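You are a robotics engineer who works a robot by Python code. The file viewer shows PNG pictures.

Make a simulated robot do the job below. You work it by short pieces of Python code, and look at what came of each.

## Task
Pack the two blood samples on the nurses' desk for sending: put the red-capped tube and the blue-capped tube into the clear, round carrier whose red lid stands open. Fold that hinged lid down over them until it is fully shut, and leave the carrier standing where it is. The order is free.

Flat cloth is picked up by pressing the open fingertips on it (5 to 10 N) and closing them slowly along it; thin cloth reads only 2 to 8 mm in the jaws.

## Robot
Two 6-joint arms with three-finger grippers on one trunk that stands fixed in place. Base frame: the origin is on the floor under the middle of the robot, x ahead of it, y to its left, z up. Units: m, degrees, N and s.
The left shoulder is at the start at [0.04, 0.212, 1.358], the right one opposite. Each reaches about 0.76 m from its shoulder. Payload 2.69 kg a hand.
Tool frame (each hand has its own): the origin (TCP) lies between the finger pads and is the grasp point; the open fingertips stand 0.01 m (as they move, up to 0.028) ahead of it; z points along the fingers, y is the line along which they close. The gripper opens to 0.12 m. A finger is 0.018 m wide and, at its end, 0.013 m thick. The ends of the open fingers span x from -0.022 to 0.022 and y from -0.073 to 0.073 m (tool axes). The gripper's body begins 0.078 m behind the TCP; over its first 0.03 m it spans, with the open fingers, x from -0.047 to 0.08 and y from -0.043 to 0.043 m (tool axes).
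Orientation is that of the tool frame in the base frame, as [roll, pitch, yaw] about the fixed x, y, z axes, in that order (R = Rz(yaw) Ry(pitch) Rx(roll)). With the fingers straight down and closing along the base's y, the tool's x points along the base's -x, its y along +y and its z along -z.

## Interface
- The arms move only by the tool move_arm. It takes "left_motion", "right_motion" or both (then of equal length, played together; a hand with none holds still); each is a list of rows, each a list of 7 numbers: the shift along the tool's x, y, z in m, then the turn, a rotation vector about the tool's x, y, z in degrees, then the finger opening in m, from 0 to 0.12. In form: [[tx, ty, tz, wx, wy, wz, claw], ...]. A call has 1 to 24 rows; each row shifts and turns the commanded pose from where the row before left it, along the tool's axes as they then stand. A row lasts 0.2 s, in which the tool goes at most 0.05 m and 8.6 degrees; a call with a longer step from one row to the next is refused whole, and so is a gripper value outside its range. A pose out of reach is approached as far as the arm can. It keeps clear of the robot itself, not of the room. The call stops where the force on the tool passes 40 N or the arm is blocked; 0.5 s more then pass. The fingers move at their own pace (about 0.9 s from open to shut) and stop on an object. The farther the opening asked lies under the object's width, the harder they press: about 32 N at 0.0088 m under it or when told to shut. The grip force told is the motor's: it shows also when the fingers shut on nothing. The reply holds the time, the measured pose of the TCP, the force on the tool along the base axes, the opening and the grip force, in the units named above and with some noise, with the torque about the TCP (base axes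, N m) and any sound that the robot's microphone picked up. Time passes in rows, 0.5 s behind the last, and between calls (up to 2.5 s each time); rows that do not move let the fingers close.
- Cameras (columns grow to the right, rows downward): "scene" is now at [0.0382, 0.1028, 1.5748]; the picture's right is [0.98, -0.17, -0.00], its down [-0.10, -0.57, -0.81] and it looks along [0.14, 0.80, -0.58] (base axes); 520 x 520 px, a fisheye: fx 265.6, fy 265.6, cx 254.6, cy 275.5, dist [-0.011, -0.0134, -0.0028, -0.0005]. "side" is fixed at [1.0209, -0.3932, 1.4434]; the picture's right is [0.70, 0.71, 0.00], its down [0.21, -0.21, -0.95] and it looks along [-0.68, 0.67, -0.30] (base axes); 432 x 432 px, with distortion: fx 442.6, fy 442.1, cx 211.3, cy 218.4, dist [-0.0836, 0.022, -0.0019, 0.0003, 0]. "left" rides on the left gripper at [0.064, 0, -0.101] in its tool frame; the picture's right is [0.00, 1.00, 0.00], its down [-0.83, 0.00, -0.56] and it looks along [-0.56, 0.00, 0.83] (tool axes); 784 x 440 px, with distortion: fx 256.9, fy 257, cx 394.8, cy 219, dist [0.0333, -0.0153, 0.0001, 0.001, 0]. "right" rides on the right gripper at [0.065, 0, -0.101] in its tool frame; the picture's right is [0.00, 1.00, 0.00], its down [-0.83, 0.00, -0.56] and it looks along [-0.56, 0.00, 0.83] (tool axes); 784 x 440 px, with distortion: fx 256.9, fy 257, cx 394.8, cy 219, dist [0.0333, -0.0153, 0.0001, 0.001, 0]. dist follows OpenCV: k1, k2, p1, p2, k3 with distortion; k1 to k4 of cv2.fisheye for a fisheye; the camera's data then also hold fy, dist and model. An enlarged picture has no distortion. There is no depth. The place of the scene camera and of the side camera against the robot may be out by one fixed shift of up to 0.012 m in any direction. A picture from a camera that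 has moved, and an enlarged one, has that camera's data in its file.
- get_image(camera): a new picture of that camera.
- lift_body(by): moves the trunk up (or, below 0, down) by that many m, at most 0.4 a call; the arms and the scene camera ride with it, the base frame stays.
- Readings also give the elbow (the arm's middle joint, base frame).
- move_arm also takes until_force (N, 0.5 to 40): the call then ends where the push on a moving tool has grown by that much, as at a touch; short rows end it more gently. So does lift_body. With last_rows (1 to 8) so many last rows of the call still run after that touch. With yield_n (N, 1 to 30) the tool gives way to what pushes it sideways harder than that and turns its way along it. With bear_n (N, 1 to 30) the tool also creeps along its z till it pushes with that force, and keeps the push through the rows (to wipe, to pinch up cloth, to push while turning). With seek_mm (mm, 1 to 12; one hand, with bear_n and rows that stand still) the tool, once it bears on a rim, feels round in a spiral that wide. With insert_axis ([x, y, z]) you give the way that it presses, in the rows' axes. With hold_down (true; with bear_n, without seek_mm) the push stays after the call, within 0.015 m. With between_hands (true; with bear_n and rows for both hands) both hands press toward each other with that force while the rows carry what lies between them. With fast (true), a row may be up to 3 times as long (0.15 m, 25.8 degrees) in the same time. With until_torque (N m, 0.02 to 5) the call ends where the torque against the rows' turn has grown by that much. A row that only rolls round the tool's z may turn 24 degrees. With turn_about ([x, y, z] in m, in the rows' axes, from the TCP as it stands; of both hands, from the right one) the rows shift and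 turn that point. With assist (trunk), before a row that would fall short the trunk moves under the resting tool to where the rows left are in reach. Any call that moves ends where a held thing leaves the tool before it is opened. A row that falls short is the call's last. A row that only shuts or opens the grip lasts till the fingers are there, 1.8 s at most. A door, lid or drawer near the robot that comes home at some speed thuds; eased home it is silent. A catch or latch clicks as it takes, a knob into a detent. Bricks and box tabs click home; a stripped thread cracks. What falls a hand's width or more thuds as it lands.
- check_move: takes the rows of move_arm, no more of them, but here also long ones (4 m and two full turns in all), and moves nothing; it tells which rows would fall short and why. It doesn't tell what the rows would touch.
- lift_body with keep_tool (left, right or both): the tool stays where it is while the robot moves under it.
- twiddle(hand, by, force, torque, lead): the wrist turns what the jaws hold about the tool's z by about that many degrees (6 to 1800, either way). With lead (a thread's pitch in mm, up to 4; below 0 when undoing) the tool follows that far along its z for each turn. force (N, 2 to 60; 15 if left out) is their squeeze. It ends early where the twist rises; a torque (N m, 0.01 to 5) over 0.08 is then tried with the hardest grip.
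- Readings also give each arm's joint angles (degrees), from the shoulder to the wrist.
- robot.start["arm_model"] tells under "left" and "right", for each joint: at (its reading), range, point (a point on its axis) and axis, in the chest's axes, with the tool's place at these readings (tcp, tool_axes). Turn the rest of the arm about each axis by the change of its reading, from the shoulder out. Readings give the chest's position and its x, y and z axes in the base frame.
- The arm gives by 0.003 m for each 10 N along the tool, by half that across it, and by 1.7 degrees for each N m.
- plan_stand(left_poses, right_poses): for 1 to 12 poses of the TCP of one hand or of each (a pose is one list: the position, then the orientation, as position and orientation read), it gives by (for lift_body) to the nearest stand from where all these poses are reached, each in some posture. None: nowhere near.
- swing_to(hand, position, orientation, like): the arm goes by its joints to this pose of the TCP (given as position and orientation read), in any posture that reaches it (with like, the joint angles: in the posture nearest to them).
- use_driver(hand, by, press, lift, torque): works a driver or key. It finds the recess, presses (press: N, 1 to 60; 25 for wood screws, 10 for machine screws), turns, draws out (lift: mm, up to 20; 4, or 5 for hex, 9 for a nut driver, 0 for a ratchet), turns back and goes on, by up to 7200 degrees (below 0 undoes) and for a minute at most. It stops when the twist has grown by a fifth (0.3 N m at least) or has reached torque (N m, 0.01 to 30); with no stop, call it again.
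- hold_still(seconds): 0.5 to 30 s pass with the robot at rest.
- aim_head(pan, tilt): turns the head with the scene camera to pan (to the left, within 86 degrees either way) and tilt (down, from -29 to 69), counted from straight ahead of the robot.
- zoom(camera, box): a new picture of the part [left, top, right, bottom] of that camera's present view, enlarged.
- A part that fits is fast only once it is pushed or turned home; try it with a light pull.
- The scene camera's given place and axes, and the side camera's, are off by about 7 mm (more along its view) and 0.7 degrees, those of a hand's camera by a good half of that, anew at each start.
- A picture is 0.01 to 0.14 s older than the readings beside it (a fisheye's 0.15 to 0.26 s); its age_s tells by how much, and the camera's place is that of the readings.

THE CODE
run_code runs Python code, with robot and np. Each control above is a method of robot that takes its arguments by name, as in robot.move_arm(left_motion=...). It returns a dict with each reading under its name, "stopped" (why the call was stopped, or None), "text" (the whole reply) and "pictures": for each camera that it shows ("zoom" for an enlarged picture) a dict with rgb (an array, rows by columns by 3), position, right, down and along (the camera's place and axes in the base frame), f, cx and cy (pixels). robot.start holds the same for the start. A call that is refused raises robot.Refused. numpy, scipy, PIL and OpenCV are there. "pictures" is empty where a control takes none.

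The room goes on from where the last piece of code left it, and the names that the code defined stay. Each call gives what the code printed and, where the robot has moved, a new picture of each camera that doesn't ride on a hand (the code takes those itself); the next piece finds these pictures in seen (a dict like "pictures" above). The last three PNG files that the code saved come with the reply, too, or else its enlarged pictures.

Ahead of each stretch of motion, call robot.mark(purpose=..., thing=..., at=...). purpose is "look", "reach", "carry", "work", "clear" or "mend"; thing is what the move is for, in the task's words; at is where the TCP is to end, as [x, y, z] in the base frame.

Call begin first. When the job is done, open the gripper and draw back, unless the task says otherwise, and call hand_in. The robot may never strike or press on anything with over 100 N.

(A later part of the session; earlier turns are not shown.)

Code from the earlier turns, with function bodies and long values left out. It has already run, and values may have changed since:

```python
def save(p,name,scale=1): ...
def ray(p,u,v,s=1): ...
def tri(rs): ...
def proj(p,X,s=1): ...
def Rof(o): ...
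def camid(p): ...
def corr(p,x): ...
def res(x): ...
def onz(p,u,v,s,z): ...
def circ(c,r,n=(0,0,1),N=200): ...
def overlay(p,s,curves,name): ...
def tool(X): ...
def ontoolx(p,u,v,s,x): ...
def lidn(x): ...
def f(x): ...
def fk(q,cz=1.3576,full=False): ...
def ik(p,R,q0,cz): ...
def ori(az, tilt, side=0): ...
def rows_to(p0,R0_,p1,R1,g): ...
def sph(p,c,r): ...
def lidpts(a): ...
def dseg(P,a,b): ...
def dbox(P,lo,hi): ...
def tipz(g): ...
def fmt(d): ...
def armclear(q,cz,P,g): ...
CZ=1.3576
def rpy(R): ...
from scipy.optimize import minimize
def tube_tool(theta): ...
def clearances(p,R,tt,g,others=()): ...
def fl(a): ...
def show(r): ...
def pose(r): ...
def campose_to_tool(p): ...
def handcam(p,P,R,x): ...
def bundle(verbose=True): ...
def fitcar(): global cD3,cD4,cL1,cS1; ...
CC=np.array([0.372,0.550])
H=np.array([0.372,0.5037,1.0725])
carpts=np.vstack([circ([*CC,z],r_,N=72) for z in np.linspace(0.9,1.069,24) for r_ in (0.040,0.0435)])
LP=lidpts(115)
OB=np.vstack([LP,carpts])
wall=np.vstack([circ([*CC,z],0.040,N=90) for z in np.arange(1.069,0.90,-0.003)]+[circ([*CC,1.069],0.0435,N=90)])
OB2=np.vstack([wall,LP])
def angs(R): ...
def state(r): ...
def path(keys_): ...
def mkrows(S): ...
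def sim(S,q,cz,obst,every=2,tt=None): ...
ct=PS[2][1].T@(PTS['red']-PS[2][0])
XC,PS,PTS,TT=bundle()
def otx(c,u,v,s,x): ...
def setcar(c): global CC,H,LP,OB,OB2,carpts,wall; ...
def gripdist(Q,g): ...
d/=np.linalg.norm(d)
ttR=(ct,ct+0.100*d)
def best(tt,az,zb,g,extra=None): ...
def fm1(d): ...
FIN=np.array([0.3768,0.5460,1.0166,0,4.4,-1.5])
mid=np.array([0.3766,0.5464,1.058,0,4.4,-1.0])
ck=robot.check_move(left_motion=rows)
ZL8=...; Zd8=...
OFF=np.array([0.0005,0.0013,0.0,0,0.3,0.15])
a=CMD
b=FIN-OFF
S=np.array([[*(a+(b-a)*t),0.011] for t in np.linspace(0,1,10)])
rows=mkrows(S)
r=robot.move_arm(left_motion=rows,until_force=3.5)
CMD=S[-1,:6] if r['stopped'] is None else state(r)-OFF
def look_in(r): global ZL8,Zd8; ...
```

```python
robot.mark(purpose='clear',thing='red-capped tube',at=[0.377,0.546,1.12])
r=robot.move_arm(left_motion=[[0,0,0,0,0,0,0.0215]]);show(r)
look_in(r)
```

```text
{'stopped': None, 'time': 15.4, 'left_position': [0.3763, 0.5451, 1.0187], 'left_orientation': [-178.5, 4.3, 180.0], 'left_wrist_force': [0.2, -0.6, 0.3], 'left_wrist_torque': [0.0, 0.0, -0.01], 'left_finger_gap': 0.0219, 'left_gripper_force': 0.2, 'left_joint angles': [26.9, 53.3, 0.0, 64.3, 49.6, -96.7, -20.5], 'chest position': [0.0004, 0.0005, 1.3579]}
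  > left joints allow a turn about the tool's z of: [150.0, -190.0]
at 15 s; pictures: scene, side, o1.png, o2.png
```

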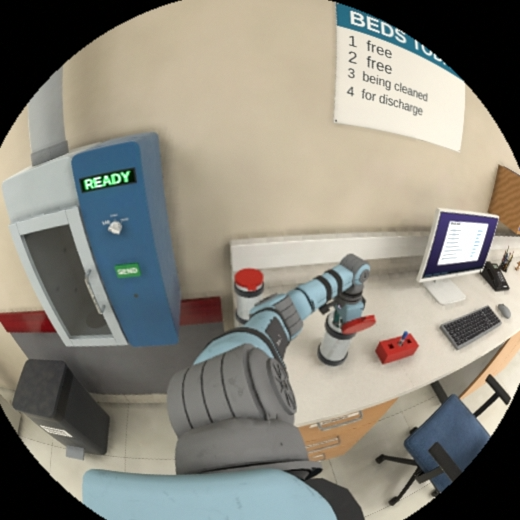

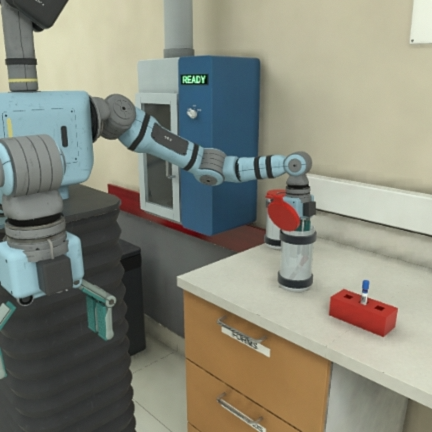

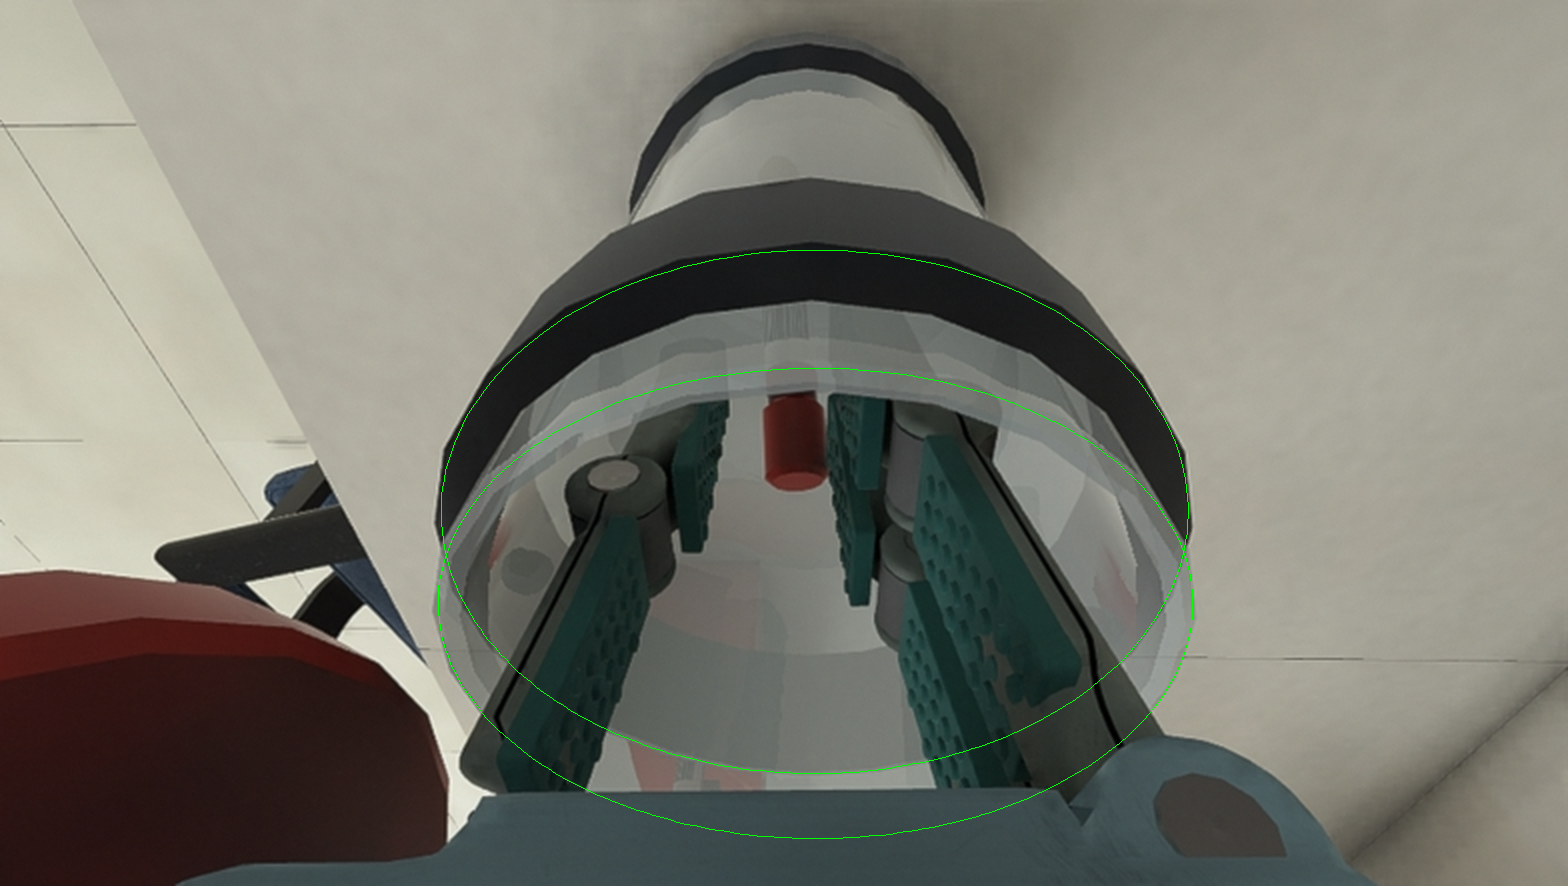

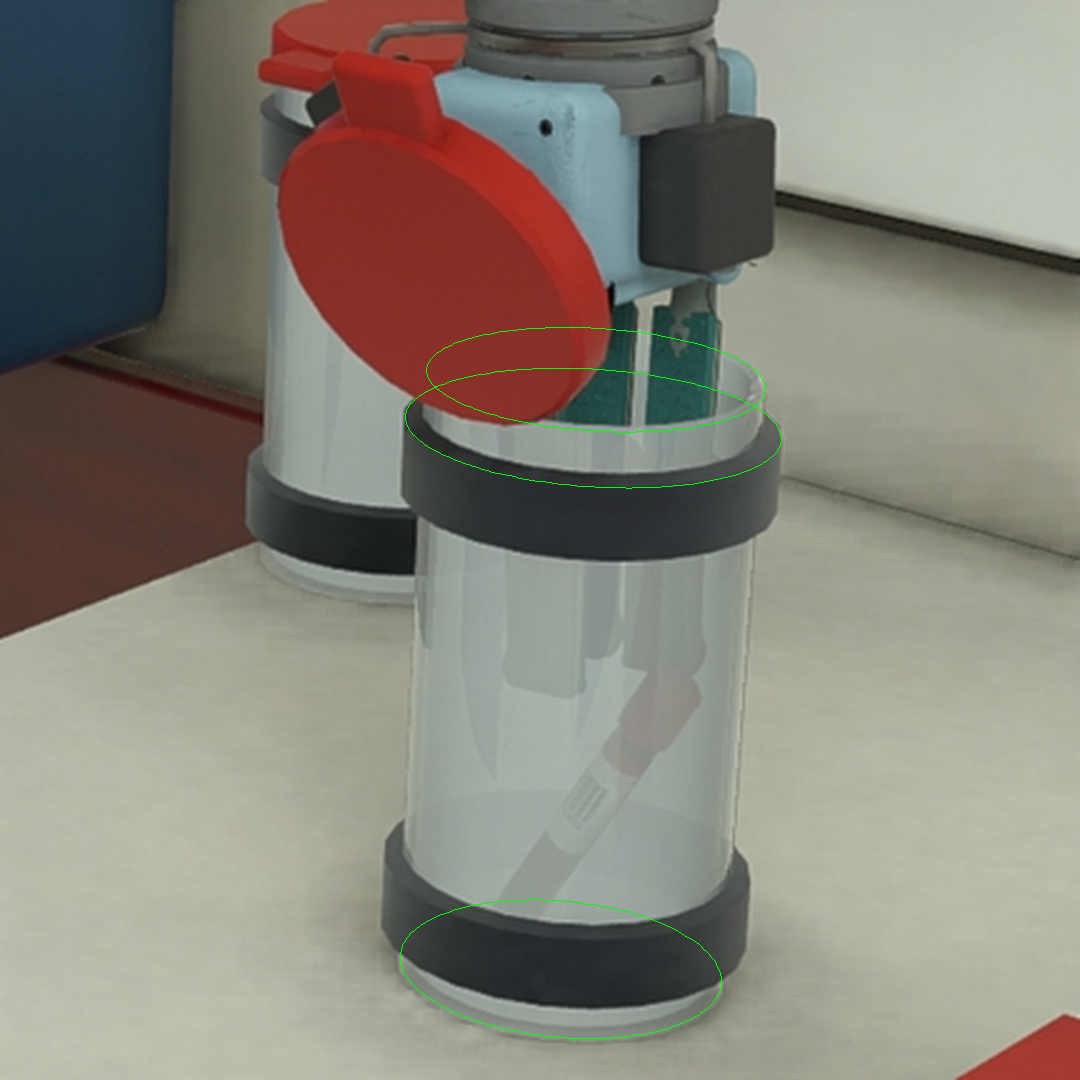

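```python
p,R=pose(r);h8=handcam(ZL8,p,R,XC);d8=corr(Zd8,XC)
rt,e=tri([ray(h8,796,479,2),ray(d8,682,684,2.5)]);rl,e2=tri([ray(h8,793,408,2),ray(d8,640,738,2.5)]);print('red top',rt.round(4),e,rl.round(4),e2)
Rg=ori(31,31);pgB=PTS['blue']+[0,0,-0.0075]-0.018*Rg[:,2]
GB=np.array([*pgB,31.3,30.8,0])+[0.0003,0.0002,0,0,0,0]
S=path([(0,CMD,0.0215),(2,[0.3761,0.5450,1.05,0,4.1,-1.2],0.0215),(5,[0.378,0.546,1.112,0,7,-0.5],0.0215),(7,[0.41,0.546,1.142,3,13,0],0.03),(10,[0.51,0.53,1.13,16,24,0],0.04),(13,GB+[-0.013,0.003,0.058,-2,0,0],0.04),(15,GB+[-0.002,0,0.022,0,0,0],0.04),(18,GB,0.04)])
rows=mkrows(S);sim(S,r['left_joint angles'],CZ,OB,1)
ck=robot.check_move(left_motion=rows);print(ck['text'])
```

```text
red top [0.4057 0.5487 0.9927] [0.7, 0.7] [0.3961 0.5472 0.9756] [0.4, 0.4]
rows 18 max step 0.038 6.2
0 [0.376 0.545 1.017] [ 0.  4. -2.] [ 27.  53.  64.  49. -97. -21.] 0.0 {'up': 156, 'fore': 66, 'wrist': 33, 'body': 5, 'fing': 2}
1 [0.376 0.545 1.029] [ 0.  4. -1.] [ 28.  54.  65.  50. -98. -20.] 0.0 {'up': 158, 'fore': 72, 'wrist': 38, 'body': 10, 'fing': 3}
2 [0.376 0.545 1.05 ] [ 0.  4. -1.] [  29.   55.   68.   51. -101.  -18.] 0.0 {'up': 160, 'fore': 84, 'wrist': 46, 'body': 18, 'fing': 3}
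3 [0.376 0.545 1.07 ] [ 0.  5. -1.] [  30.   57.   70.   52. -104.  -17.] 0.0 {'up': 164, 'fore': 97, 'wrist': 58, 'body': 27, 'fing': 6}
4 [0.377 0.546 1.092] [ 0.  6. -1.] [  31.   59.   72.   54. -106.  -16.] 0.0 {'up': 170, 'fore': 113, 'wrist': 70, 'body': 36, 'fing': 5}
5 [0.378 0.546 1.112] [ 0.  7. -0.] [  32.   61.   74.   56. -107.  -14.] 0.0 {'up': 176, 'fore': 127, 'wrist': 82, 'body': 47, 'fing': 16}
6 [0.389 0.546 1.131] [ 1. 10. -0.] [  35.   61.   75.   56. -107.  -13.] 0.0 {'up': 174, 'fore': 135, 'wrist': 95, 'body': 55, 'fing': 23}
7 [0.41  0.546 1.142] [ 3. 13.  0.] [  39.   59.   73.   52. -106.  -12.] 0.0 {'up': 163, 'fore': 129, 'wrist': 101, 'body': 58, 'fing': 25}
8 [0.439 0.543 1.14 ] [ 6. 17.  0.] [  43.   54.   70.   47. -103.  -11.] 0.0 {'up': 146, 'fore': 109, 'wrist': 94, 'body': 51, 'fing': 32}
9 [0.476 0.537 1.136] [11. 21.  0.] [ 47.  49.  67.  39. -99.  -8.] 0.0 {'up': 124, 'fore': 82, 'wrist': 86, 'body': 43, 'fing': 56}
10 [0.51 0.53 1.13] [16. 24.  0.] [ 50.  43.  63.  32. -94.  -4.] 0.0 {'up': 108, 'fore': 61, 'wrist': 83, 'body': 26, 'fing': 81}
11 [0.539 0.519 1.116] [21. 27.  0.] [ 51.  38.  59.  25. -88.   1.] 0.0 {'up': 98, 'fore': 44, 'wrist': 78, 'body': 23, 'fing': 88}
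12 [0.565 0.507 1.092] [26. 30.  0.] [ 52.  33.  54.  18. -80.   6.] 0.0 {'up': 94, 'fore': 35, 'wrist': 78, 'body': 33, 'fing': 88}
13 [0.581 0.499 1.07 ] [29. 31.  0.] [ 53.  29.  48.  12. -73.  10.] 0.0 {'up': 96, 'fore': 36, 'wrist': 78, 'body': 44, 'fing': 94}
14 [0.588 0.497 1.049] [31. 31.  0.] [ 55.  27.  40.  10. -68.  10.] 0.0 {'up': 99, 'fore': 36, 'wrist': 77, 'body': 51, 'fing': 100}
15 [0.592 0.496 1.034] [31. 31.  0.] [ 57.  26.  33.   8. -62.  11.] 0.0 {'up': 102, 'fore': 35, 'wrist': 75, 'body': 56, 'fing': 105}
16 [0.593 0.496 1.023] [31. 31.  0.] [ 59.  26.  28.   8. -58.  10.] 0.0 {'up': 104, 'fore': 33, 'wrist': 71, 'body': 59, 'fing': 108}
17 [0.594 0.496 1.015] [31. 31.  0.] [ 60.  25.  22.   7. -55.   9.] 0.0 {'up': 107, 'fore': 33, 'wrist': 69, 'body': 62, 'fing': 110}
18 [0.594 0.496 1.012] [31. 31.  0.] [ 62.  25.  19.   7. -52.   9.] 0.0 {'up': 109, 'fore': 34, 'wrist': 68, 'body': 63, 'fing': 111}
every row is in reach
at 15 s; pictures: scene, side
```

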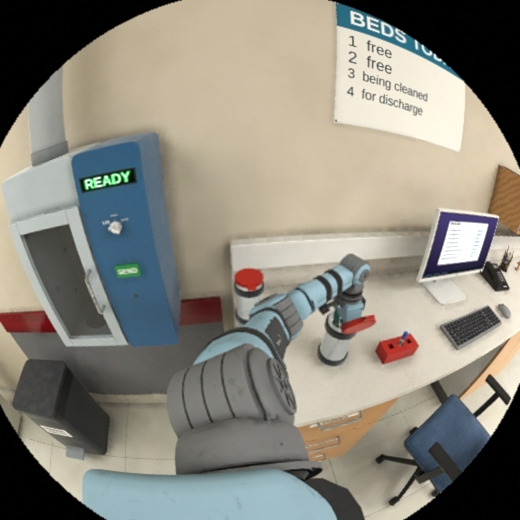

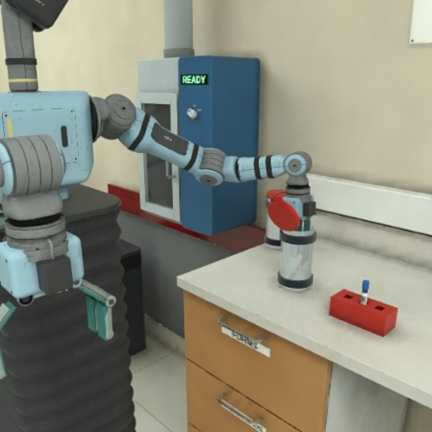

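```python
S=path([(0,CMD,0.0215),(2,[0.3759,0.5450,1.055,0,4.1,-1.2],0.0215),(5,[0.377,0.546,1.12,0,7,-0.5],0.0215)])
r=robot.move_arm(left_motion=mkrows(S));show(r);CMD=S[-1,:6]
if r['stopped'] is None:
    S=path([(0,CMD,0.0215),(3,[0.425,0.546,1.146,4,15,0],0.034),(6,[0.52,0.53,1.132,16,24,0],0.04),(9,GB+[-0.011,0.003,0.056,-2,0,0],0.04),(11,GB+[-0.002,0,0.022,0,0,0],0.04),(14,GB,0.04)])
    rows=mkrows(S)
    robot.mark(purpose='reach',thing='blue-capped tube',at=fl(GB[:3]))
    r=robot.move_arm(left_motion=rows);show(r);CMD=S[-1,:6];print(CMD,state(r))
    ZL9=robot.zoom(camera='left',box=[290,110,490,250])['pictures']['zoom']
    Zd9=robot.zoom(camera='side',box=[315,225,405,315])['pictures']['zoom']
    p,R=pose(r)
    overlay(handcam(ZL9,p,R,XC),2,[[PTS['blue']]],'o1.png');overlay(corr(Zd9,XC),2.5,[[p+R@TT[k]] for k in ('s1','s2','s3','s4')],'o2.png')
    print(R.T@(PTS['blue']-p),proj(handcam(ZL9,p,R,XC),PTS['blue'],2))
```

```text
rows 5 max step 0.0268 1.4
{'stopped': None, 'time': 16.9, 'left_position': [0.3757, 0.5449, 1.1206], 'left_orientation': [-179.5, 6.8, 180.0], 'left_wrist_force': [0.1, 0.2, 0.4], 'left_wrist_torque': [-0.01, 0.01, 0.03], 'left_finger_gap': 0.0219, 'left_gripper_force': 0.1, 'left_joint angles': [32.3, 61.6, 0.0, 75.3, 57.1, -108.0, -13.4], 'chest position': [0.0002, 0.0006, 1.3579]}
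  > left joints allow a turn about the tool's z of: [160.0, -180.0]
rows 14 max step 0.0365 5.8
{'stopped': None, 'time': 20.0, 'left_position': [0.5943, 0.4956, 1.0119], 'left_orientation': [-179.8, 30.9, -148.5], 'left_wrist_force': [0.5, -0.5, -0.2], 'left_wrist_torque': [-0.01, -0.01, 0.0], 'left_finger_gap': 0.04, 'left_gripper_force': 0.1, 'left_joint angles': [59.7, 25.3, 0.0, 22.9, 7.4, -54.7, 10.0], 'chest position': [0.0003, 0.0005, 1.3579]}
  > left joints allow a turn about the tool's z of: [180.0, -160.0]
[ 0.59415553  0.49613231  1.01150335 31.3        30.8         0.        ] [ 0.5943      0.4956      1.0119     31.39729144 30.90015382 -0.17161289]
[-0.00350278  0.00047586  0.01179762] [[803.55727627 637.49097444]]
at 20 s; pictures: scene, side, o1.png, o2.png
```

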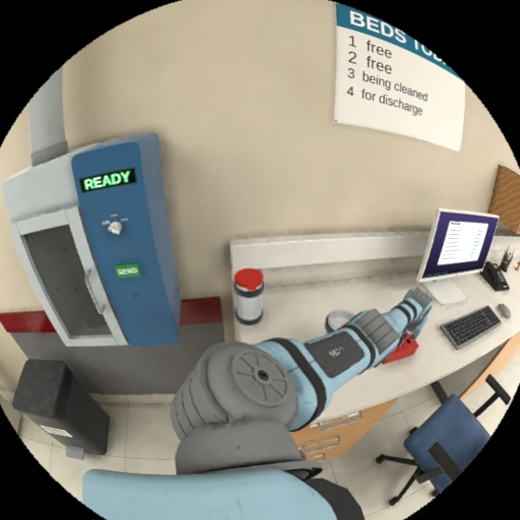

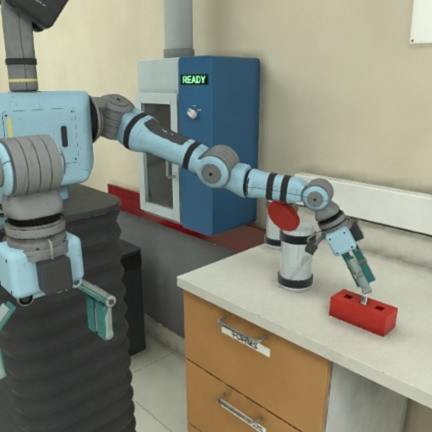

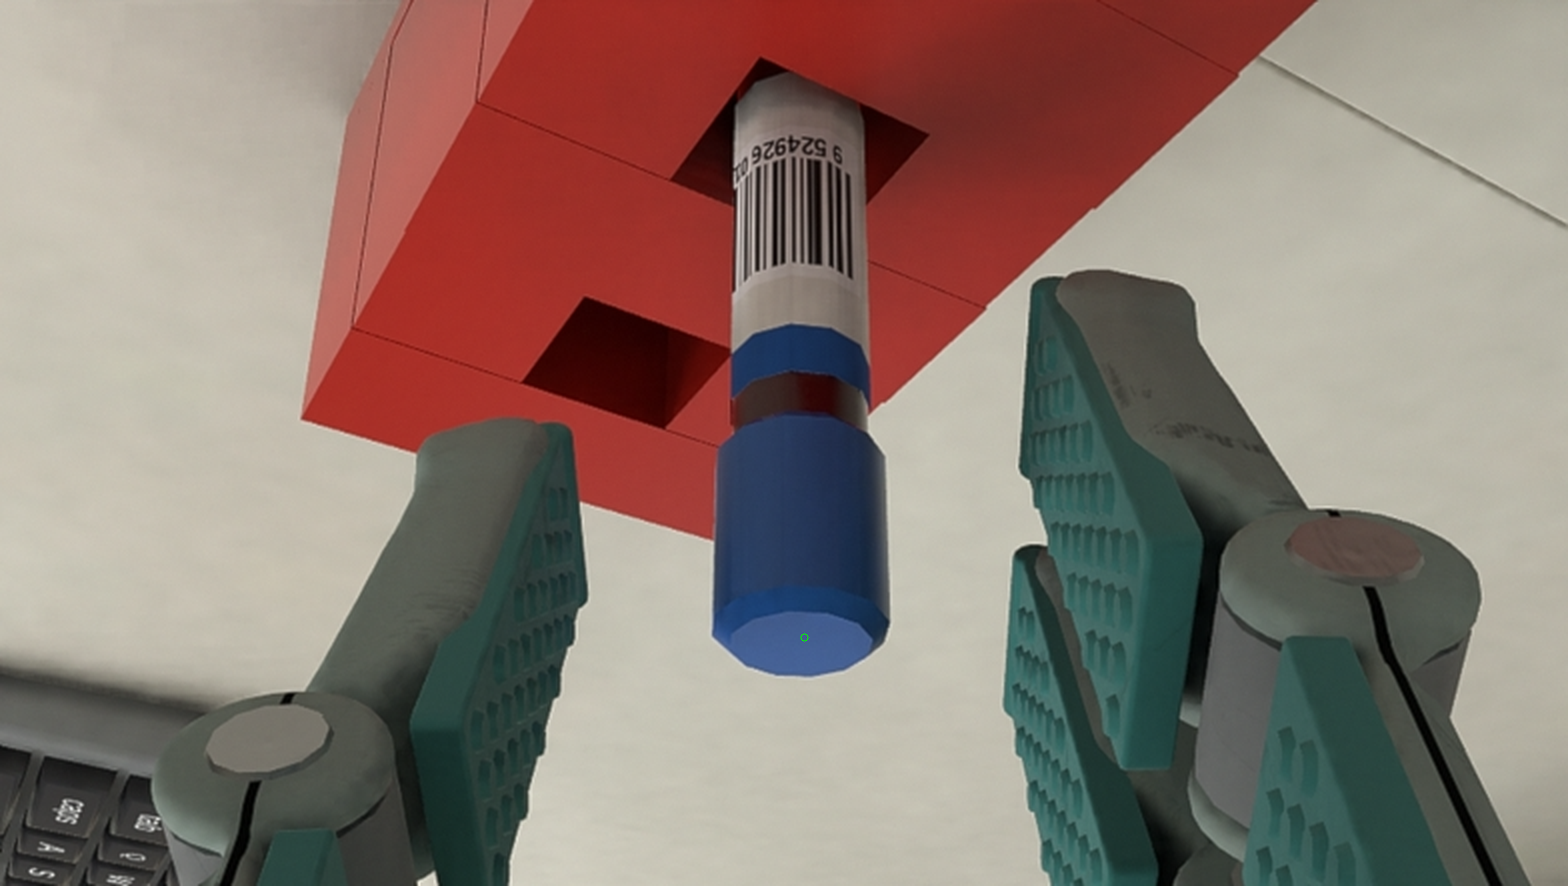

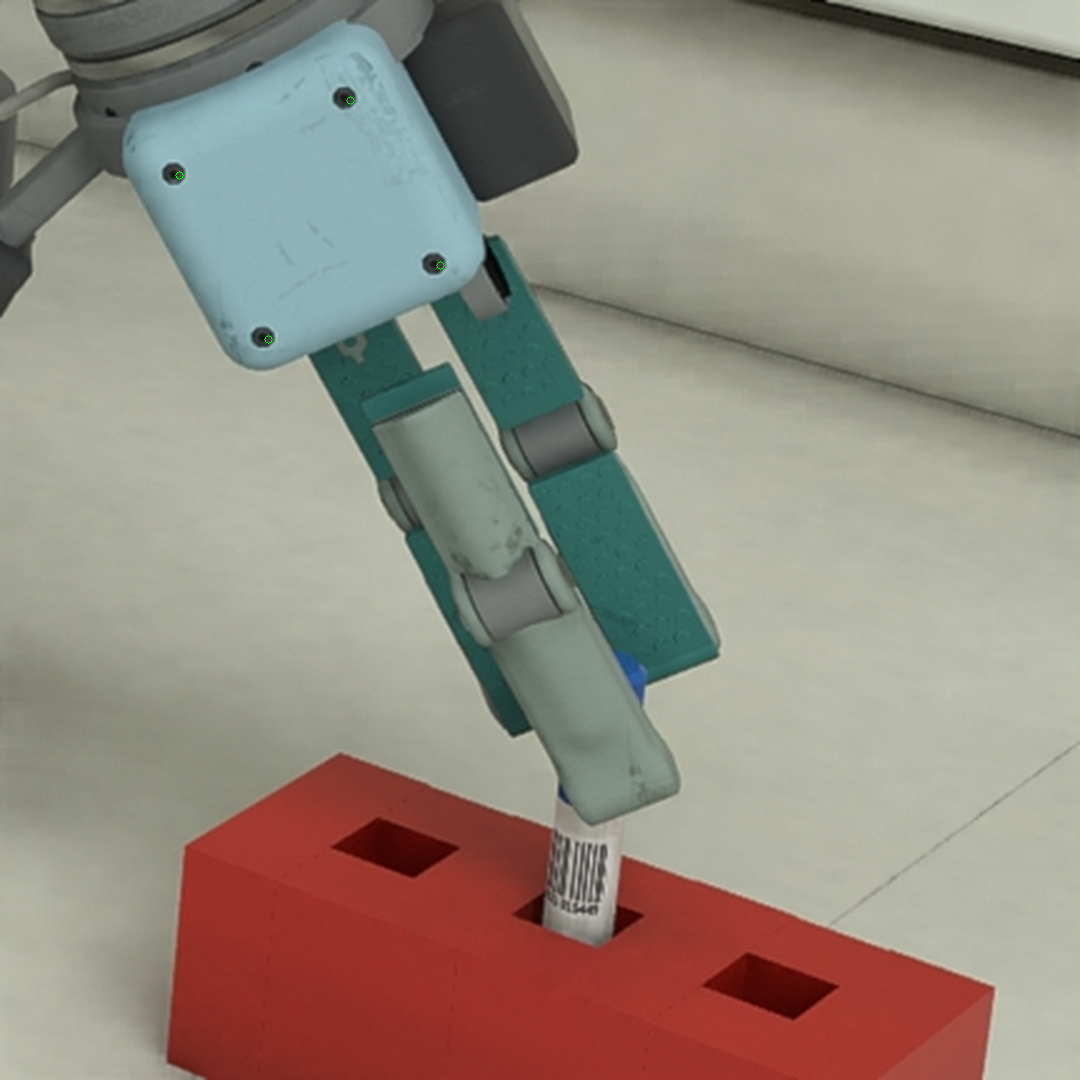

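```python
r=robot.move_arm(left_motion=[[0,0,0,0,0,0,0.011],[0,0,0,0,0,0,0.011]]);show(r)
ZL9=robot.zoom(camera='left',box=[290,110,490,250])['pictures']['zoom'];save(ZL9,'a.png',2)
Zd10=robot.zoom(camera='side',box=[240,190,345,295])['pictures']['zoom']
dR=rl-rt;dR/=np.linalg.norm(dR);rb=rt+0.1*dR;print('red bottom',rb,(rb[:2]-CC))
overlay(corr(Zd10,XC),2.5,[[rt,rb],circ([*CC,1.069],0.0435),circ([*CC,0.90],0.043)],'b.png')
ctB=np.array([-0.0042,0.0002,0.0118]);ttB=(ctB,ctB+0.1*(ori(0,30.5).T@np.array([0,0,-1.])))
def redpts():
    ts=np.linspace(0,0.1,34);return np.vstack([circ(rt+t*dR,0.008 if t<0.021 else 0.0067,dR,16) for t in ts])
RP=redpts()
for az in (-30,-45,-60):
  for zb in (0.912,0.92):
    x,p,R,c,a,b=best(ttB,az,zb,0.021)
    print(az,zb,x.round(1),p.round(4),fm1(c),((a[:2]-CC)*1000).round(),((b[:2]-CC)*1000).round(),'to red: fingers',round(gripdist((RP-p)@R,0.021)[1]*1000,1),'tube',round((dseg(RP,a,b).min()-0.0067)*1000,1),ik(p,R,[30,55,0,60,45,-95,0],CZ)[0].round())
```

```text
{'stopped': None, 'time': 20.7, 'left_position': [0.5945, 0.4957, 1.0115], 'left_orientation': [-179.8, 30.8, -148.5], 'left_wrist_force': [-0.4, 0.1, -0.3], 'left_wrist_torque': [-0.02, 0.01, -0.03], 'left_finger_gap': 0.0155, 'left_gripper_force': 11.2, 'left_joint angles': [60.2, 25.3, 0.0, 22.0, 7.3, -54.2, 9.8], 'chest position': [0.0004, 0.0005, 1.3579]}
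  > left joints allow a turn about the tool's z of: [180.0, -160.0]
red bottom [0.35693307 0.54084702 0.90579953] [-0.01546693 -0.00965298]
-30 0.912 [ 3.7 -8.7  8.7 -2.6] [0.3761 0.5418 1.0158] {'body': 4.8, 'fing': 2.3, 'tube': 9.0} [  9. -12.] [-26.   3.] to red: fingers -6.0 tube 3.5 [ 27.  54.   0.  60.  56. -95. -53.]
-30 0.92 [ 2.6 -6.7  7.  -1.4] [0.375  0.5438 1.0229] {'body': 6.5, 'fing': 3.6, 'tube': 5.5} [  7. -10.] [-28.   8.] to red: fingers 0.0 tube 10.9 [ 27.  55.   0.  62.  54. -96. -52.]
-45 0.912 [ 1.5 -7.5  7.3 -1. ] [0.3739 0.543  1.0151] {'body': 5.1, 'fing': 2.6, 'tube': 7.0} [  6. -12.] [-23.  15.] to red: fingers -5.0 tube 7.6 [ 29.  54.   0.  59.  53. -97. -69.]
-45 0.92 [ 0.8 -7.2  7.  -1.4] [0.3732 0.5433 1.0229] {'body': 7.8, 'fing': 3.6, 'tube': 5.6} [  5. -11.] [-25.  15.] to red: fingers -0.6 tube 11.8 [ 30.  54.   0.  59.  53. -98. -68.]
-60 0.912 [-0.9 -7.6  5.8 -1.5] [0.3715 0.5429 1.0141] {'body': 8.0, 'fing': 2.8, 'tube': 4.0} [  2. -12.] [-21.  23.] to red: fingers -2.3 tube 9.7 [  32.   52.    0.   56.   48. -100.  -85.]
-60 0.92 [-1.2 -7.   6.7 -1.5] [0.3712 0.5435 1.0227] {'body': 12.6, 'fing': 3.6, 'tube': 4.9} [  1. -12.] [-21.  22.] to red: fingers 1.4 tube 12.6 [  32.   53.    0.   57.   50. -100.  -85.]
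at 21 s; pictures: scene, side, a.png, b.png
```

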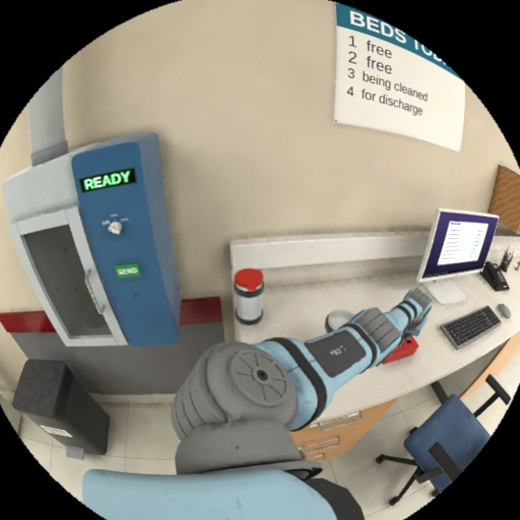

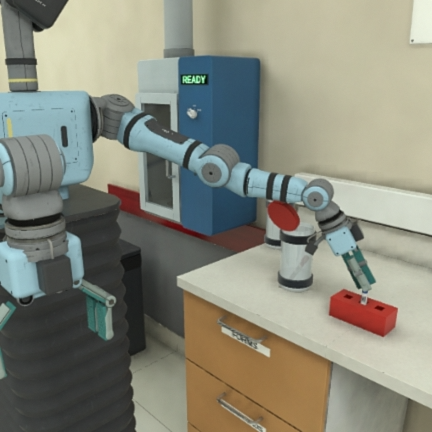

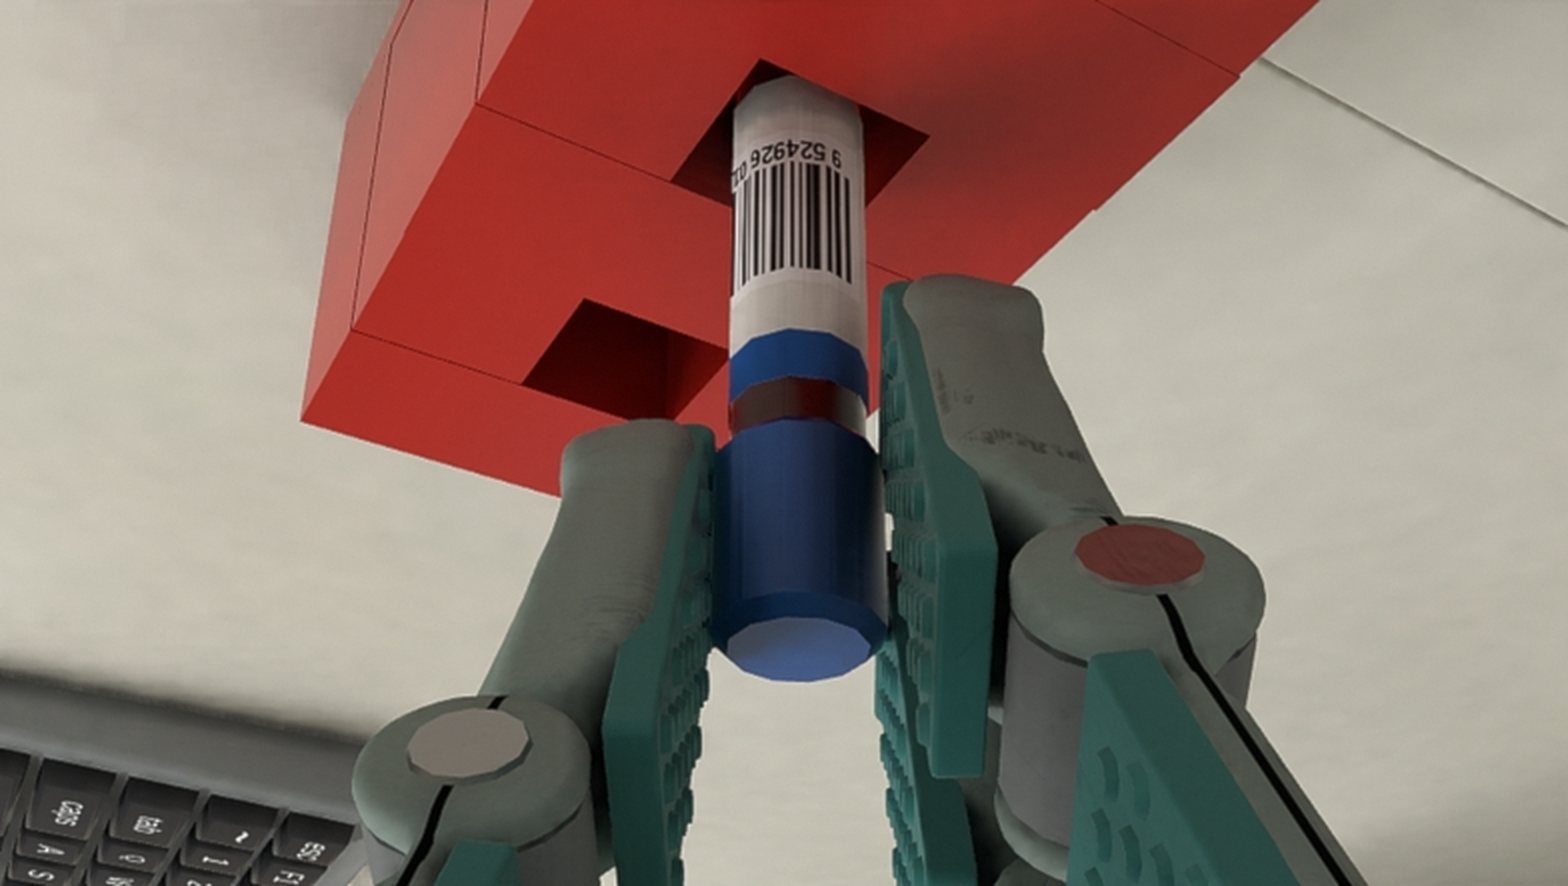

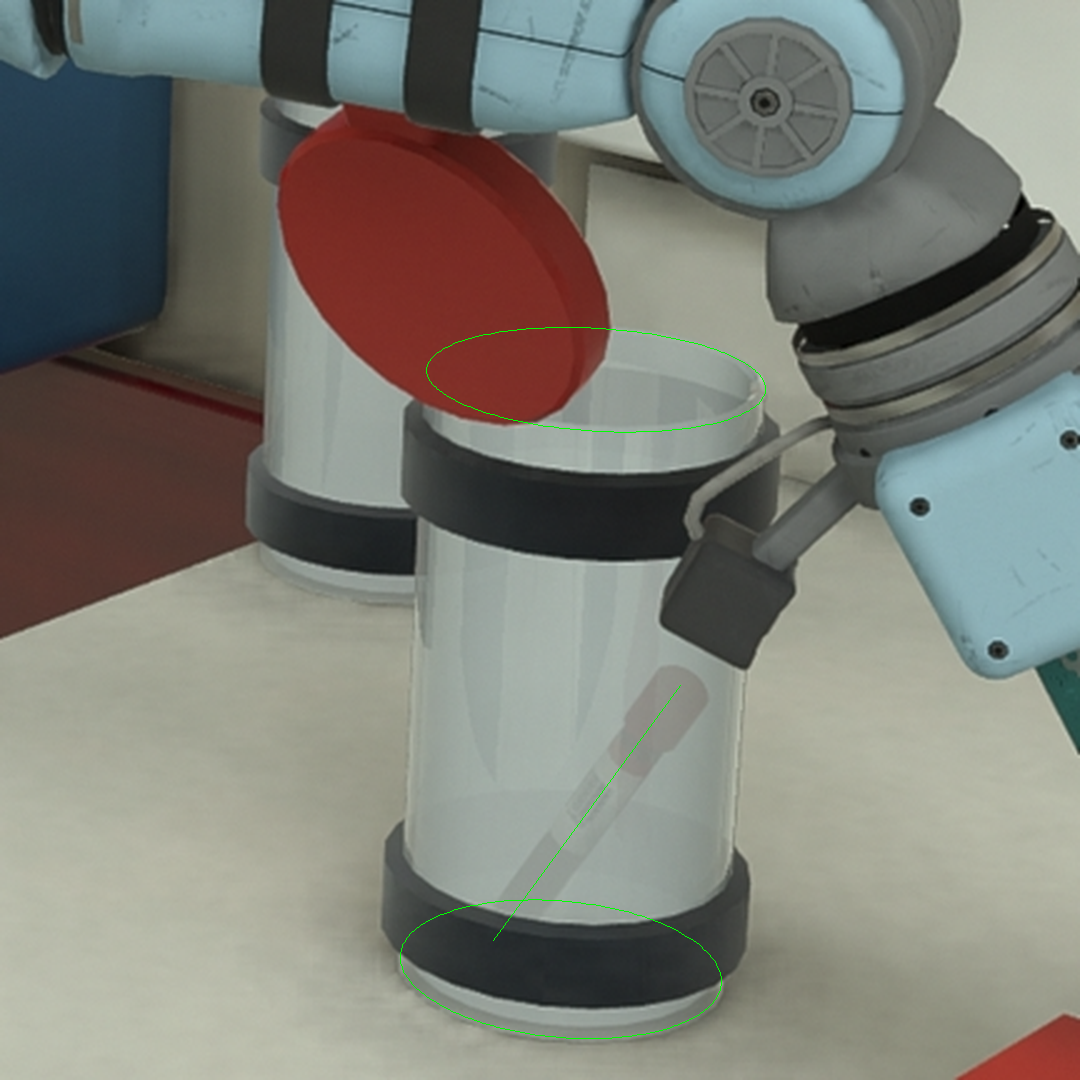

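```python
rt=rt+[0,0.0005,0.001];RP=redpts()
def clear2(p,R,tt,g):
    c,a,b=clearances(p,R,tt,g);d=(b-a)/0.1
    c['f_red']=min(gripdist((RP-p)@R,g)[1],gripdist((RP-p)@R,0.0157)[1]);c['t_red']=dseg(RP,a,b-0.004*d).min()-0.0067
    c['tube']=min(c['tube'],0.035-np.linalg.norm(b[:2]-CC));return c,a,b
def best2(tt,az,zb,g):
    def pose_(x):
        R=ori(az,x[2],x[3]);return np.array([CC[0]+x[0]/1000,CC[1]+x[1]/1000,zb-(R@tt[1])[2]]),R
    def f(x):
        p,R=pose_(x);c,a,b=clear2(p,R,tt,g)
        v=np.array([c['body']-0.002,c['fing'],c['tube'],c['f_red']+.001,c['t_red']+.001])*1000
        return np.log(np.exp(-3*v).sum())/3+0.003*x[3]**2
    x0=np.array([4,-4,7.5,0.]);s=minimize(f,x0,method='Nelder-Mead',options=dict(initial_simplex=x0+np.vstack([np.zeros(4),2*np.eye(4)]),maxfev=250))
    p,R=pose_(s.x);return (s.x,p,R,*clear2(p,R,tt,g))
for az in (8,3,-5,-15,-70):
  for zb in (0.916,0.921,0.926):
    x,p,R,c,a,b=best2(ttB,az,zb,0.021)
    print(az,zb,x.round(1),p.round(4),fm1(c),((a[:2]-CC)*1000).round(),((b[:2]-CC)*1000).round())
```

```text
8 0.916 [ 6.6 -3.1  5.9 -2.4] [0.379  0.5474 1.0182] {'body': 4.4, 'fing': 2.2, 'tube': 3.9, 'f_red': 1.6, 't_red': 3.3} [12. -3.] [-29. -12.]
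8 0.921 [ 6.2 -4.   6.7 -2.1] [0.3786 0.5465 1.0237] {'body': 5.9, 'fing': 3.4, 'tube': 4.5, 'f_red': 3.2, 't_red': 5.2} [12. -3.] [-28. -12.]
8 0.926 [ 5.3 -3.4  7.1 -1. ] [0.3777 0.5471 1.029 ] {'body': 6.9, 'fing': 4.0, 'tube': 5.1, 'f_red': 8.2, 't_red': 7.8} [11. -3.] [-28. -10.]
3 0.916 [ 5.  -2.   5.7  0.1] [0.3774 0.5485 1.0181] {'body': 4.6, 'fing': 2.4, 'tube': 3.2, 'f_red': 1.8, 't_red': 6.4} [10. -1.] [-32.  -4.]
3 0.921 [ 5.5 -3.7  7.1 -0.8] [0.3779 0.5468 1.024 ] {'body': 5.9, 'fing': 3.5, 'tube': 5.8, 'f_red': 2.8, 't_red': 5.4} [11. -3.] [-28.  -7.]
3 0.926 [ 5.  -3.8  7.2 -0.8] [0.3774 0.5467 1.029 ] {'body': 7.8, 'fing': 4.0, 'tube': 5.4, 'f_red': 7.5, 't_red': 8.1} [11. -3.] [-29.  -7.]
-5 0.916 [ 4.6 -2.8  9.   1.6] [0.377  0.5477 1.02  ] {'body': 4.9, 'fing': 1.8, 'tube': 9.0, 'f_red': 0.8, 't_red': 4.7} [11. -3.] [-26.   3.]
-5 0.921 [ 4.6 -4.1  7.4 -0.2] [0.377  0.5464 1.0242] {'body': 8.2, 'fing': 3.3, 'tube': 6.2, 'f_red': 2.5, 't_red': 7.0} [10. -4.] [-29.  -1.]
-5 0.926 [ 4.3 -4.4  7.1 -0.8] [0.3767 0.5461 1.029 ] {'body': 11.2, 'fing': 4.0, 'tube': 5.1, 'f_red': 6.4, 't_red': 9.5} [10. -5.] [-30.  -3.]
-15 0.916 [ 3.7 -2.5 10.2  2.9] [0.3761 0.548  1.0205] {'body': 4.8, 'fing': 1.1, 'tube': 10.2, 'f_red': 0.2, 't_red': 6.8} [10. -3.] [-22.  10.]
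-15 0.921 [ 4.  -4.8  9.   0.1] [0.3764 0.5457 1.025 ] {'body': 7.7, 'fing': 2.9, 'tube': 9.0, 'f_red': 2.5, 't_red': 6.5} [10. -6.] [-26.   3.]
-15 0.926 [ 3.4 -5.1  7.1 -0.8] [0.3758 0.5454 1.0289] {'body': 8.8, 'fing': 4.0, 'tube': 5.0, 'f_red': 5.7, 't_red': 11.3} [ 9. -7.] [-30.   2.]
-70 0.916 [-3.4 -7.9 13.5 -2. ] [0.369  0.5426 1.0221] {'body': 21.7, 'fing': 0.8, 'tube': 15.7, 'f_red': 3.6, 't_red': 4.0} [ -1. -14.] [-14.  12.]
-70 0.921 [-2.7 -6.9  6.6 -2.3] [0.3697 0.5436 1.0236] {'body': 14.4, 'fing': 3.4, 'tube': 4.2, 'f_red': 3.8, 't_red': 12.9} [ -1. -12.] [-18.  25.]
-70 0.926 [-1.2 -4.6  6.8  0.9] [0.3712 0.5459 1.0288] {'body': 16.9, 'fing': 3.7, 'tube': 4.4, 'f_red': 4.8, 't_red': 13.0} [  1. -10.] [-11.  28.]
at 21 s; pictures: none, as the robot has not moved
```

```python
FINB=np.array([0.3775,0.5467,1.0235,0,7.3,-0.5])
OFF=np.array([0.0002,0.0008,0.0005,0,0.25,0.15])
midB=np.array([0.3780,0.5467,1.062,0,8.2,-0.4])-OFF
S=path([(0,CMD,0.011),(1,CMD+[0,0,.008,0,0,0],0.011),(4,CMD+[0,0,.066,0,0,0],0.011),(8,[0.545,0.524,1.168,22,28,0],0.011),(11,[0.455,0.546,1.203,9,24,0],0.011),(14,[0.390,0.547,1.197,1,20,0],0.011),(16,[0.380,0.5465,1.165,0,16,0],0.011),(19,[0.3785,0.5462,1.105,0,10.5,-0.3],0.011),(23,midB,0.011)])
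rows=mkrows(S);sim(S,r['left_joint angles'],CZ,np.vstack([OB2,OB,RP]),1,ttB)
ck=robot.check_move(left_motion=rows);print(ck['text'])
mins=min(dseg(np.vstack([OB2,RP]),s[:3]+ori(*s[3:6])@ttB[0],s[:3]+ori(*s[3:6])@ttB[1]).min()-0.007 for s in S)
ming=min(min(gripdist((OB2-s[:3])@ori(*s[3:6]),0.016)) for s in S);print(mins,ming)
if 'every row' in ck['text'] and mins>0.003 and ming>0.004:
    robot.mark(purpose='carry',thing='blue-capped tube',at=fl(FINB[:3]))
    r=robot.move_arm(left_motion=rows);show(r);CMD=S[-1,:6];print(CMD,state(r))
    ZL8=robot.zoom(camera='left',box=[170,50,620,380])['pictures']['zoom']
    Zd8=robot.zoom(camera='side',box=[235,180,350,295])['pictures']['zoom']
    p,R=pose(r)
    cur=[circ([*CC,1.069],0.0435),circ([*CC,1.0558],0.0484),[p+R@ttB[0],p+R@ttB[1]],[rt,rt+0.1*dR]]
    overlay(handcam(ZL8,p,R,XC),2,cur,'o1.png');overlay(corr(Zd8,XC),2.5,cur+[[p+R@TT[k]] for k in ('s1','s2','s3','s4')],'o2.png')
```

```text
rows 23 max step 0.0374 5.0
0 [0.594 0.496 1.012] [31. 31.  0.] [ 62.  25.  19.   7. -52.   9.] 0.0 {'up': 109, 'fore': 34, 'wrist': 68, 'body': 63, 'fing': 111, 'tube': 185}
1 [0.594 0.496 1.02 ] [31. 31.  0.] [ 60.  26.  25.   8. -56.  10.] 0.0 {'up': 105, 'fore': 34, 'wrist': 71, 'body': 61, 'fing': 109, 'tube': 185}
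2 [0.594 0.496 1.035] [31. 31.  0.] [ 58.  26.  31.   8. -61.  10.] 0.0 {'up': 103, 'fore': 37, 'wrist': 77, 'body': 58, 'fing': 107, 'tube': 185}
3 [0.594 0.496 1.056] [31. 31.  0.] [ 58.  27.  37.   8. -67.  11.] 0.0 {'up': 101, 'fore': 45, 'wrist': 85, 'body': 58, 'fing': 106, 'tube': 185}
4 [0.594 0.496 1.078] [31. 31.  0.] [ 58.  27.  41.   9. -71.  11.] 0.0 {'up': 101, 'fore': 49, 'wrist': 95, 'body': 63, 'fing': 108, 'tube': 183}
5 [0.59  0.499 1.1  ] [30. 31.  0.] [ 59.  29.  45.  10. -76.  10.] 0.0 {'up': 100, 'fore': 52, 'wrist': 103, 'body': 64, 'fing': 110, 'tube': 176}
6 [0.578 0.506 1.126] [28. 30.  0.] [ 59.  31.  50.  13. -82.   7.] 0.0 {'up': 98, 'fore': 55, 'wrist': 106, 'body': 60, 'fing': 113, 'tube': 164}
7 [0.563 0.516 1.149] [25. 29.  0.] [ 59.  35.  55.  18. -88.   3.] 0.0 {'up': 98, 'fore': 61, 'wrist': 112, 'body': 58, 'fing': 117, 'tube': 148}
8 [0.545 0.524 1.168] [22. 28.  0.] [ 59.  38.  58.  22. -93.  -0.] 0.0 {'up': 101, 'fore': 69, 'wrist': 118, 'body': 60, 'fing': 116, 'tube': 128}
9 [0.519 0.533 1.184] [18. 27.  0.] [ 57.  43.  63.  29. -98.  -3.] 0.0 {'up': 108, 'fore': 82, 'wrist': 125, 'body': 59, 'fing': 107, 'tube': 100}
10 [0.486 0.542 1.197] [13. 25.  0.] [  54.   50.   69.   38. -103.   -6.] 0.0 {'up': 126, 'fore': 104, 'wrist': 134, 'body': 77, 'fing': 94, 'tube': 66}
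11 [0.455 0.546 1.203] [ 9. 24.  0.] [  49.   56.   74.   47. -105.   -7.] 0.0 {'up': 150, 'fore': 130, 'wrist': 141, 'body': 93, 'fing': 77, 'tube': 38}
12 [0.429 0.547 1.202] [ 6. 23.  0.] [  43.   62.   78.   57. -104.   -6.] 0.0 {'up': 179, 'fore': 156, 'wrist': 144, 'body': 99, 'fing': 63, 'tube': 19}
13 [0.405 0.547 1.2  ] [ 3. 21.  0.] [  35.   69.   82.   67. -100.   -5.] 0.0 {'up': 211, 'fore': 187, 'wrist': 145, 'body': 99, 'fing': 57, 'tube': 20}
14 [0.39  0.547 1.197] [ 1. 20.  0.] [ 29.  74.  84.  73. -98.  -5.] 0.0 {'up': 233, 'fore': 201, 'wrist': 144, 'body': 100, 'fing': 56, 'tube': 31}
15 [0.383 0.547 1.184] [ 0. 18.  0.] [ 27.  75.  84.  74. -97.  -6.] 0.0 {'up': 237, 'fore': 196, 'wrist': 135, 'body': 92, 'fing': 51, 'tube': 29}
16 [0.38  0.546 1.165] [ 0. 16.  0.] [ 25.  73.  83.  72. -97.  -7.] 0.0 {'up': 231, 'fore': 182, 'wrist': 120, 'body': 78, 'fing': 42, 'tube': 22}
17 [0.379 0.546 1.145] [ 0. 14. -0.] [ 25.  70.  82.  69. -98.  -8.] 0.0 {'up': 218, 'fore': 164, 'wrist': 104, 'body': 64, 'fing': 34, 'tube': 18}
18 [0.379 0.546 1.123] [ 0. 12. -0.] [ 25.  67.  79.  65. -99. -10.] 0.0 {'up': 205, 'fore': 146, 'wrist': 89, 'body': 52, 'fing': 24, 'tube': 14}
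19 [0.378 0.546 1.105] [ 0. 10. -0.] [ 25.  65.  78.  63. -99. -11.] 0.0 {'up': 196, 'fore': 131, 'wrist': 76, 'body': 42, 'fing': 13, 'tube': 11}
20 [0.378 0.546 1.09 ] [ 0. 10. -0.] [ 25.  63.  76.  61. -99. -12.] 0.0 {'up': 190, 'fore': 119, 'wrist': 68, 'body': 34, 'fing': 4, 'tube': 9}
21 [0.378 0.546 1.076] [ 0.  9. -0.] [ 25.  61.  75.  59. -98. -13.] 0.0 {'up': 184, 'fore': 108, 'wrist': 60, 'body': 28, 'fing': 5, 'tube': 7}
22 [0.378 0.546 1.066] [ 0.  8. -1.] [ 24.  60.  73.  57. -98. -14.] 0.0 {'up': 180, 'fore': 100, 'wrist': 54, 'body': 24, 'fing': 5, 'tube': 6}
23 [0.378 0.546 1.062] [ 0.  8. -1.] [ 24.  59.  73.  57. -97. -15.] 0.0 {'up': 179, 'fore': 97, 'wrist': 51, 'body': 22, 'fing': 5, 'tube': 5}
every row is in reach
0.0053393005105308615 0.003564897469118004
at 21 s; pictures: scene, side
```

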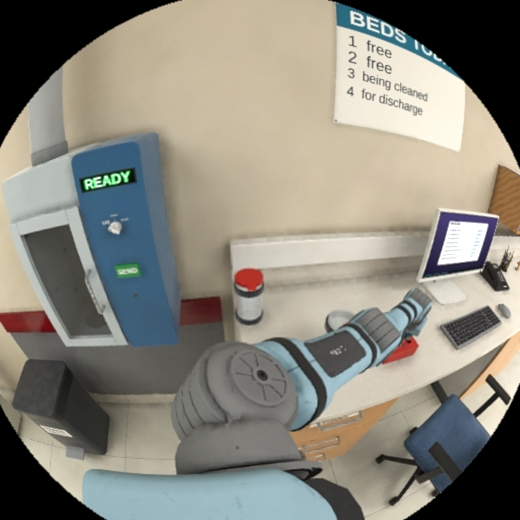

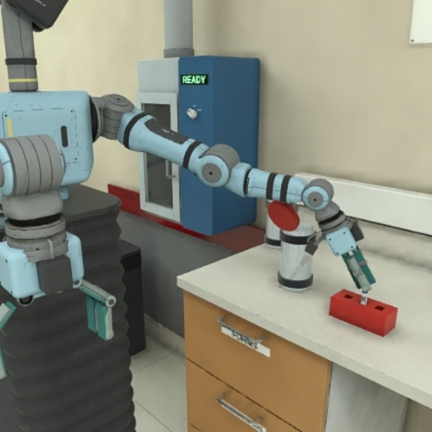

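```python
midB=np.array([0.3772,0.5465,1.062,0,8.6,-0.4])-OFF
S=path([(0,CMD,0.011),(1,CMD+[0,0,.008,0,0,0],0.011),(4,CMD+[0,0,.066,0,0,0],0.011),(8,[0.545,0.524,1.168,22,28,0],0.011),(11,[0.455,0.546,1.203,9,24,0],0.011),(14,[0.387,0.546,1.197,1,20,0],0.011),(16,[0.376,0.5455,1.165,0,16,0],0.011),(19,[0.375,0.5452,1.105,0,10.8,-0.3],0.011),(23,midB,0.011)])
rows=mkrows(S)
ck=robot.check_move(left_motion=rows);print(ck['text'])
mins=min(dseg(np.vstack([OB2,RP]),s[:3]+ori(*s[3:6])@ttB[0],s[:3]+ori(*s[3:6])@ttB[1]).min()-0.007 for s in S)
ming=min(min(gripdist((OB2-s[:3])@ori(*s[3:6]),0.016)) for s in S);print(mins,ming)
if 'every row' in ck['text'] and mins>0.003 and ming>0.004:
    robot.mark(purpose='carry',thing='blue-capped tube',at=fl(FINB[:3]))
    r=robot.move_arm(left_motion=rows);show(r);CMD=S[-1,:6];print(CMD,state(r))
    ZL8=robot.zoom(camera='left',box=[170,50,620,380])['pictures']['zoom']
    Zd8=robot.zoom(camera='side',box=[235,180,350,295])['pictures']['zoom']
    p,R=pose(r)
    cur=[circ([*CC,1.069],0.0435),circ([*CC,1.0558],0.0484),[p+R@ttB[0],p+R@ttB[1]],[rt,rt+0.1*dR]]
    overlay(handcam(ZL8,p,R,XC),2,cur,'o1.png');overlay(corr(Zd8,XC),2.5,cur+[[p+R@TT[k]] for k in ('s1','s2','s3','s4')],'o2.png')
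```

```text
rows 23 max step 0.0373 5.0
every row is in reach
0.005219903093092664 0.005374680632224043
{'stopped': None, 'time': 25.7, 'left_position': [0.3787, 0.5451, 1.0608], 'left_orientation': [-179.5, 8.3, 179.8], 'left_wrist_force': [-0.1, -0.8, -1.0], 'left_wrist_torque': [0.03, 0.03, 0.02], 'left_finger_gap': 0.0155, 'left_gripper_force': 11.4, 'left_joint angles': [23.7, 59.7, 0.0, 73.3, 57.5, -96.7, -14.5], 'chest position': [0.0004, 0.0005, 1.3579]}
  > left joints allow a turn about the tool's z of: [150.0, -180.0]
[ 0.377   0.5457  1.0615  0.      8.35   -0.55  ] [ 0.3787      0.5451      1.0608     -0.27217989  8.30031165 -0.49476276]
at 26 s; pictures: scene, side, o1.png, o2.png
```

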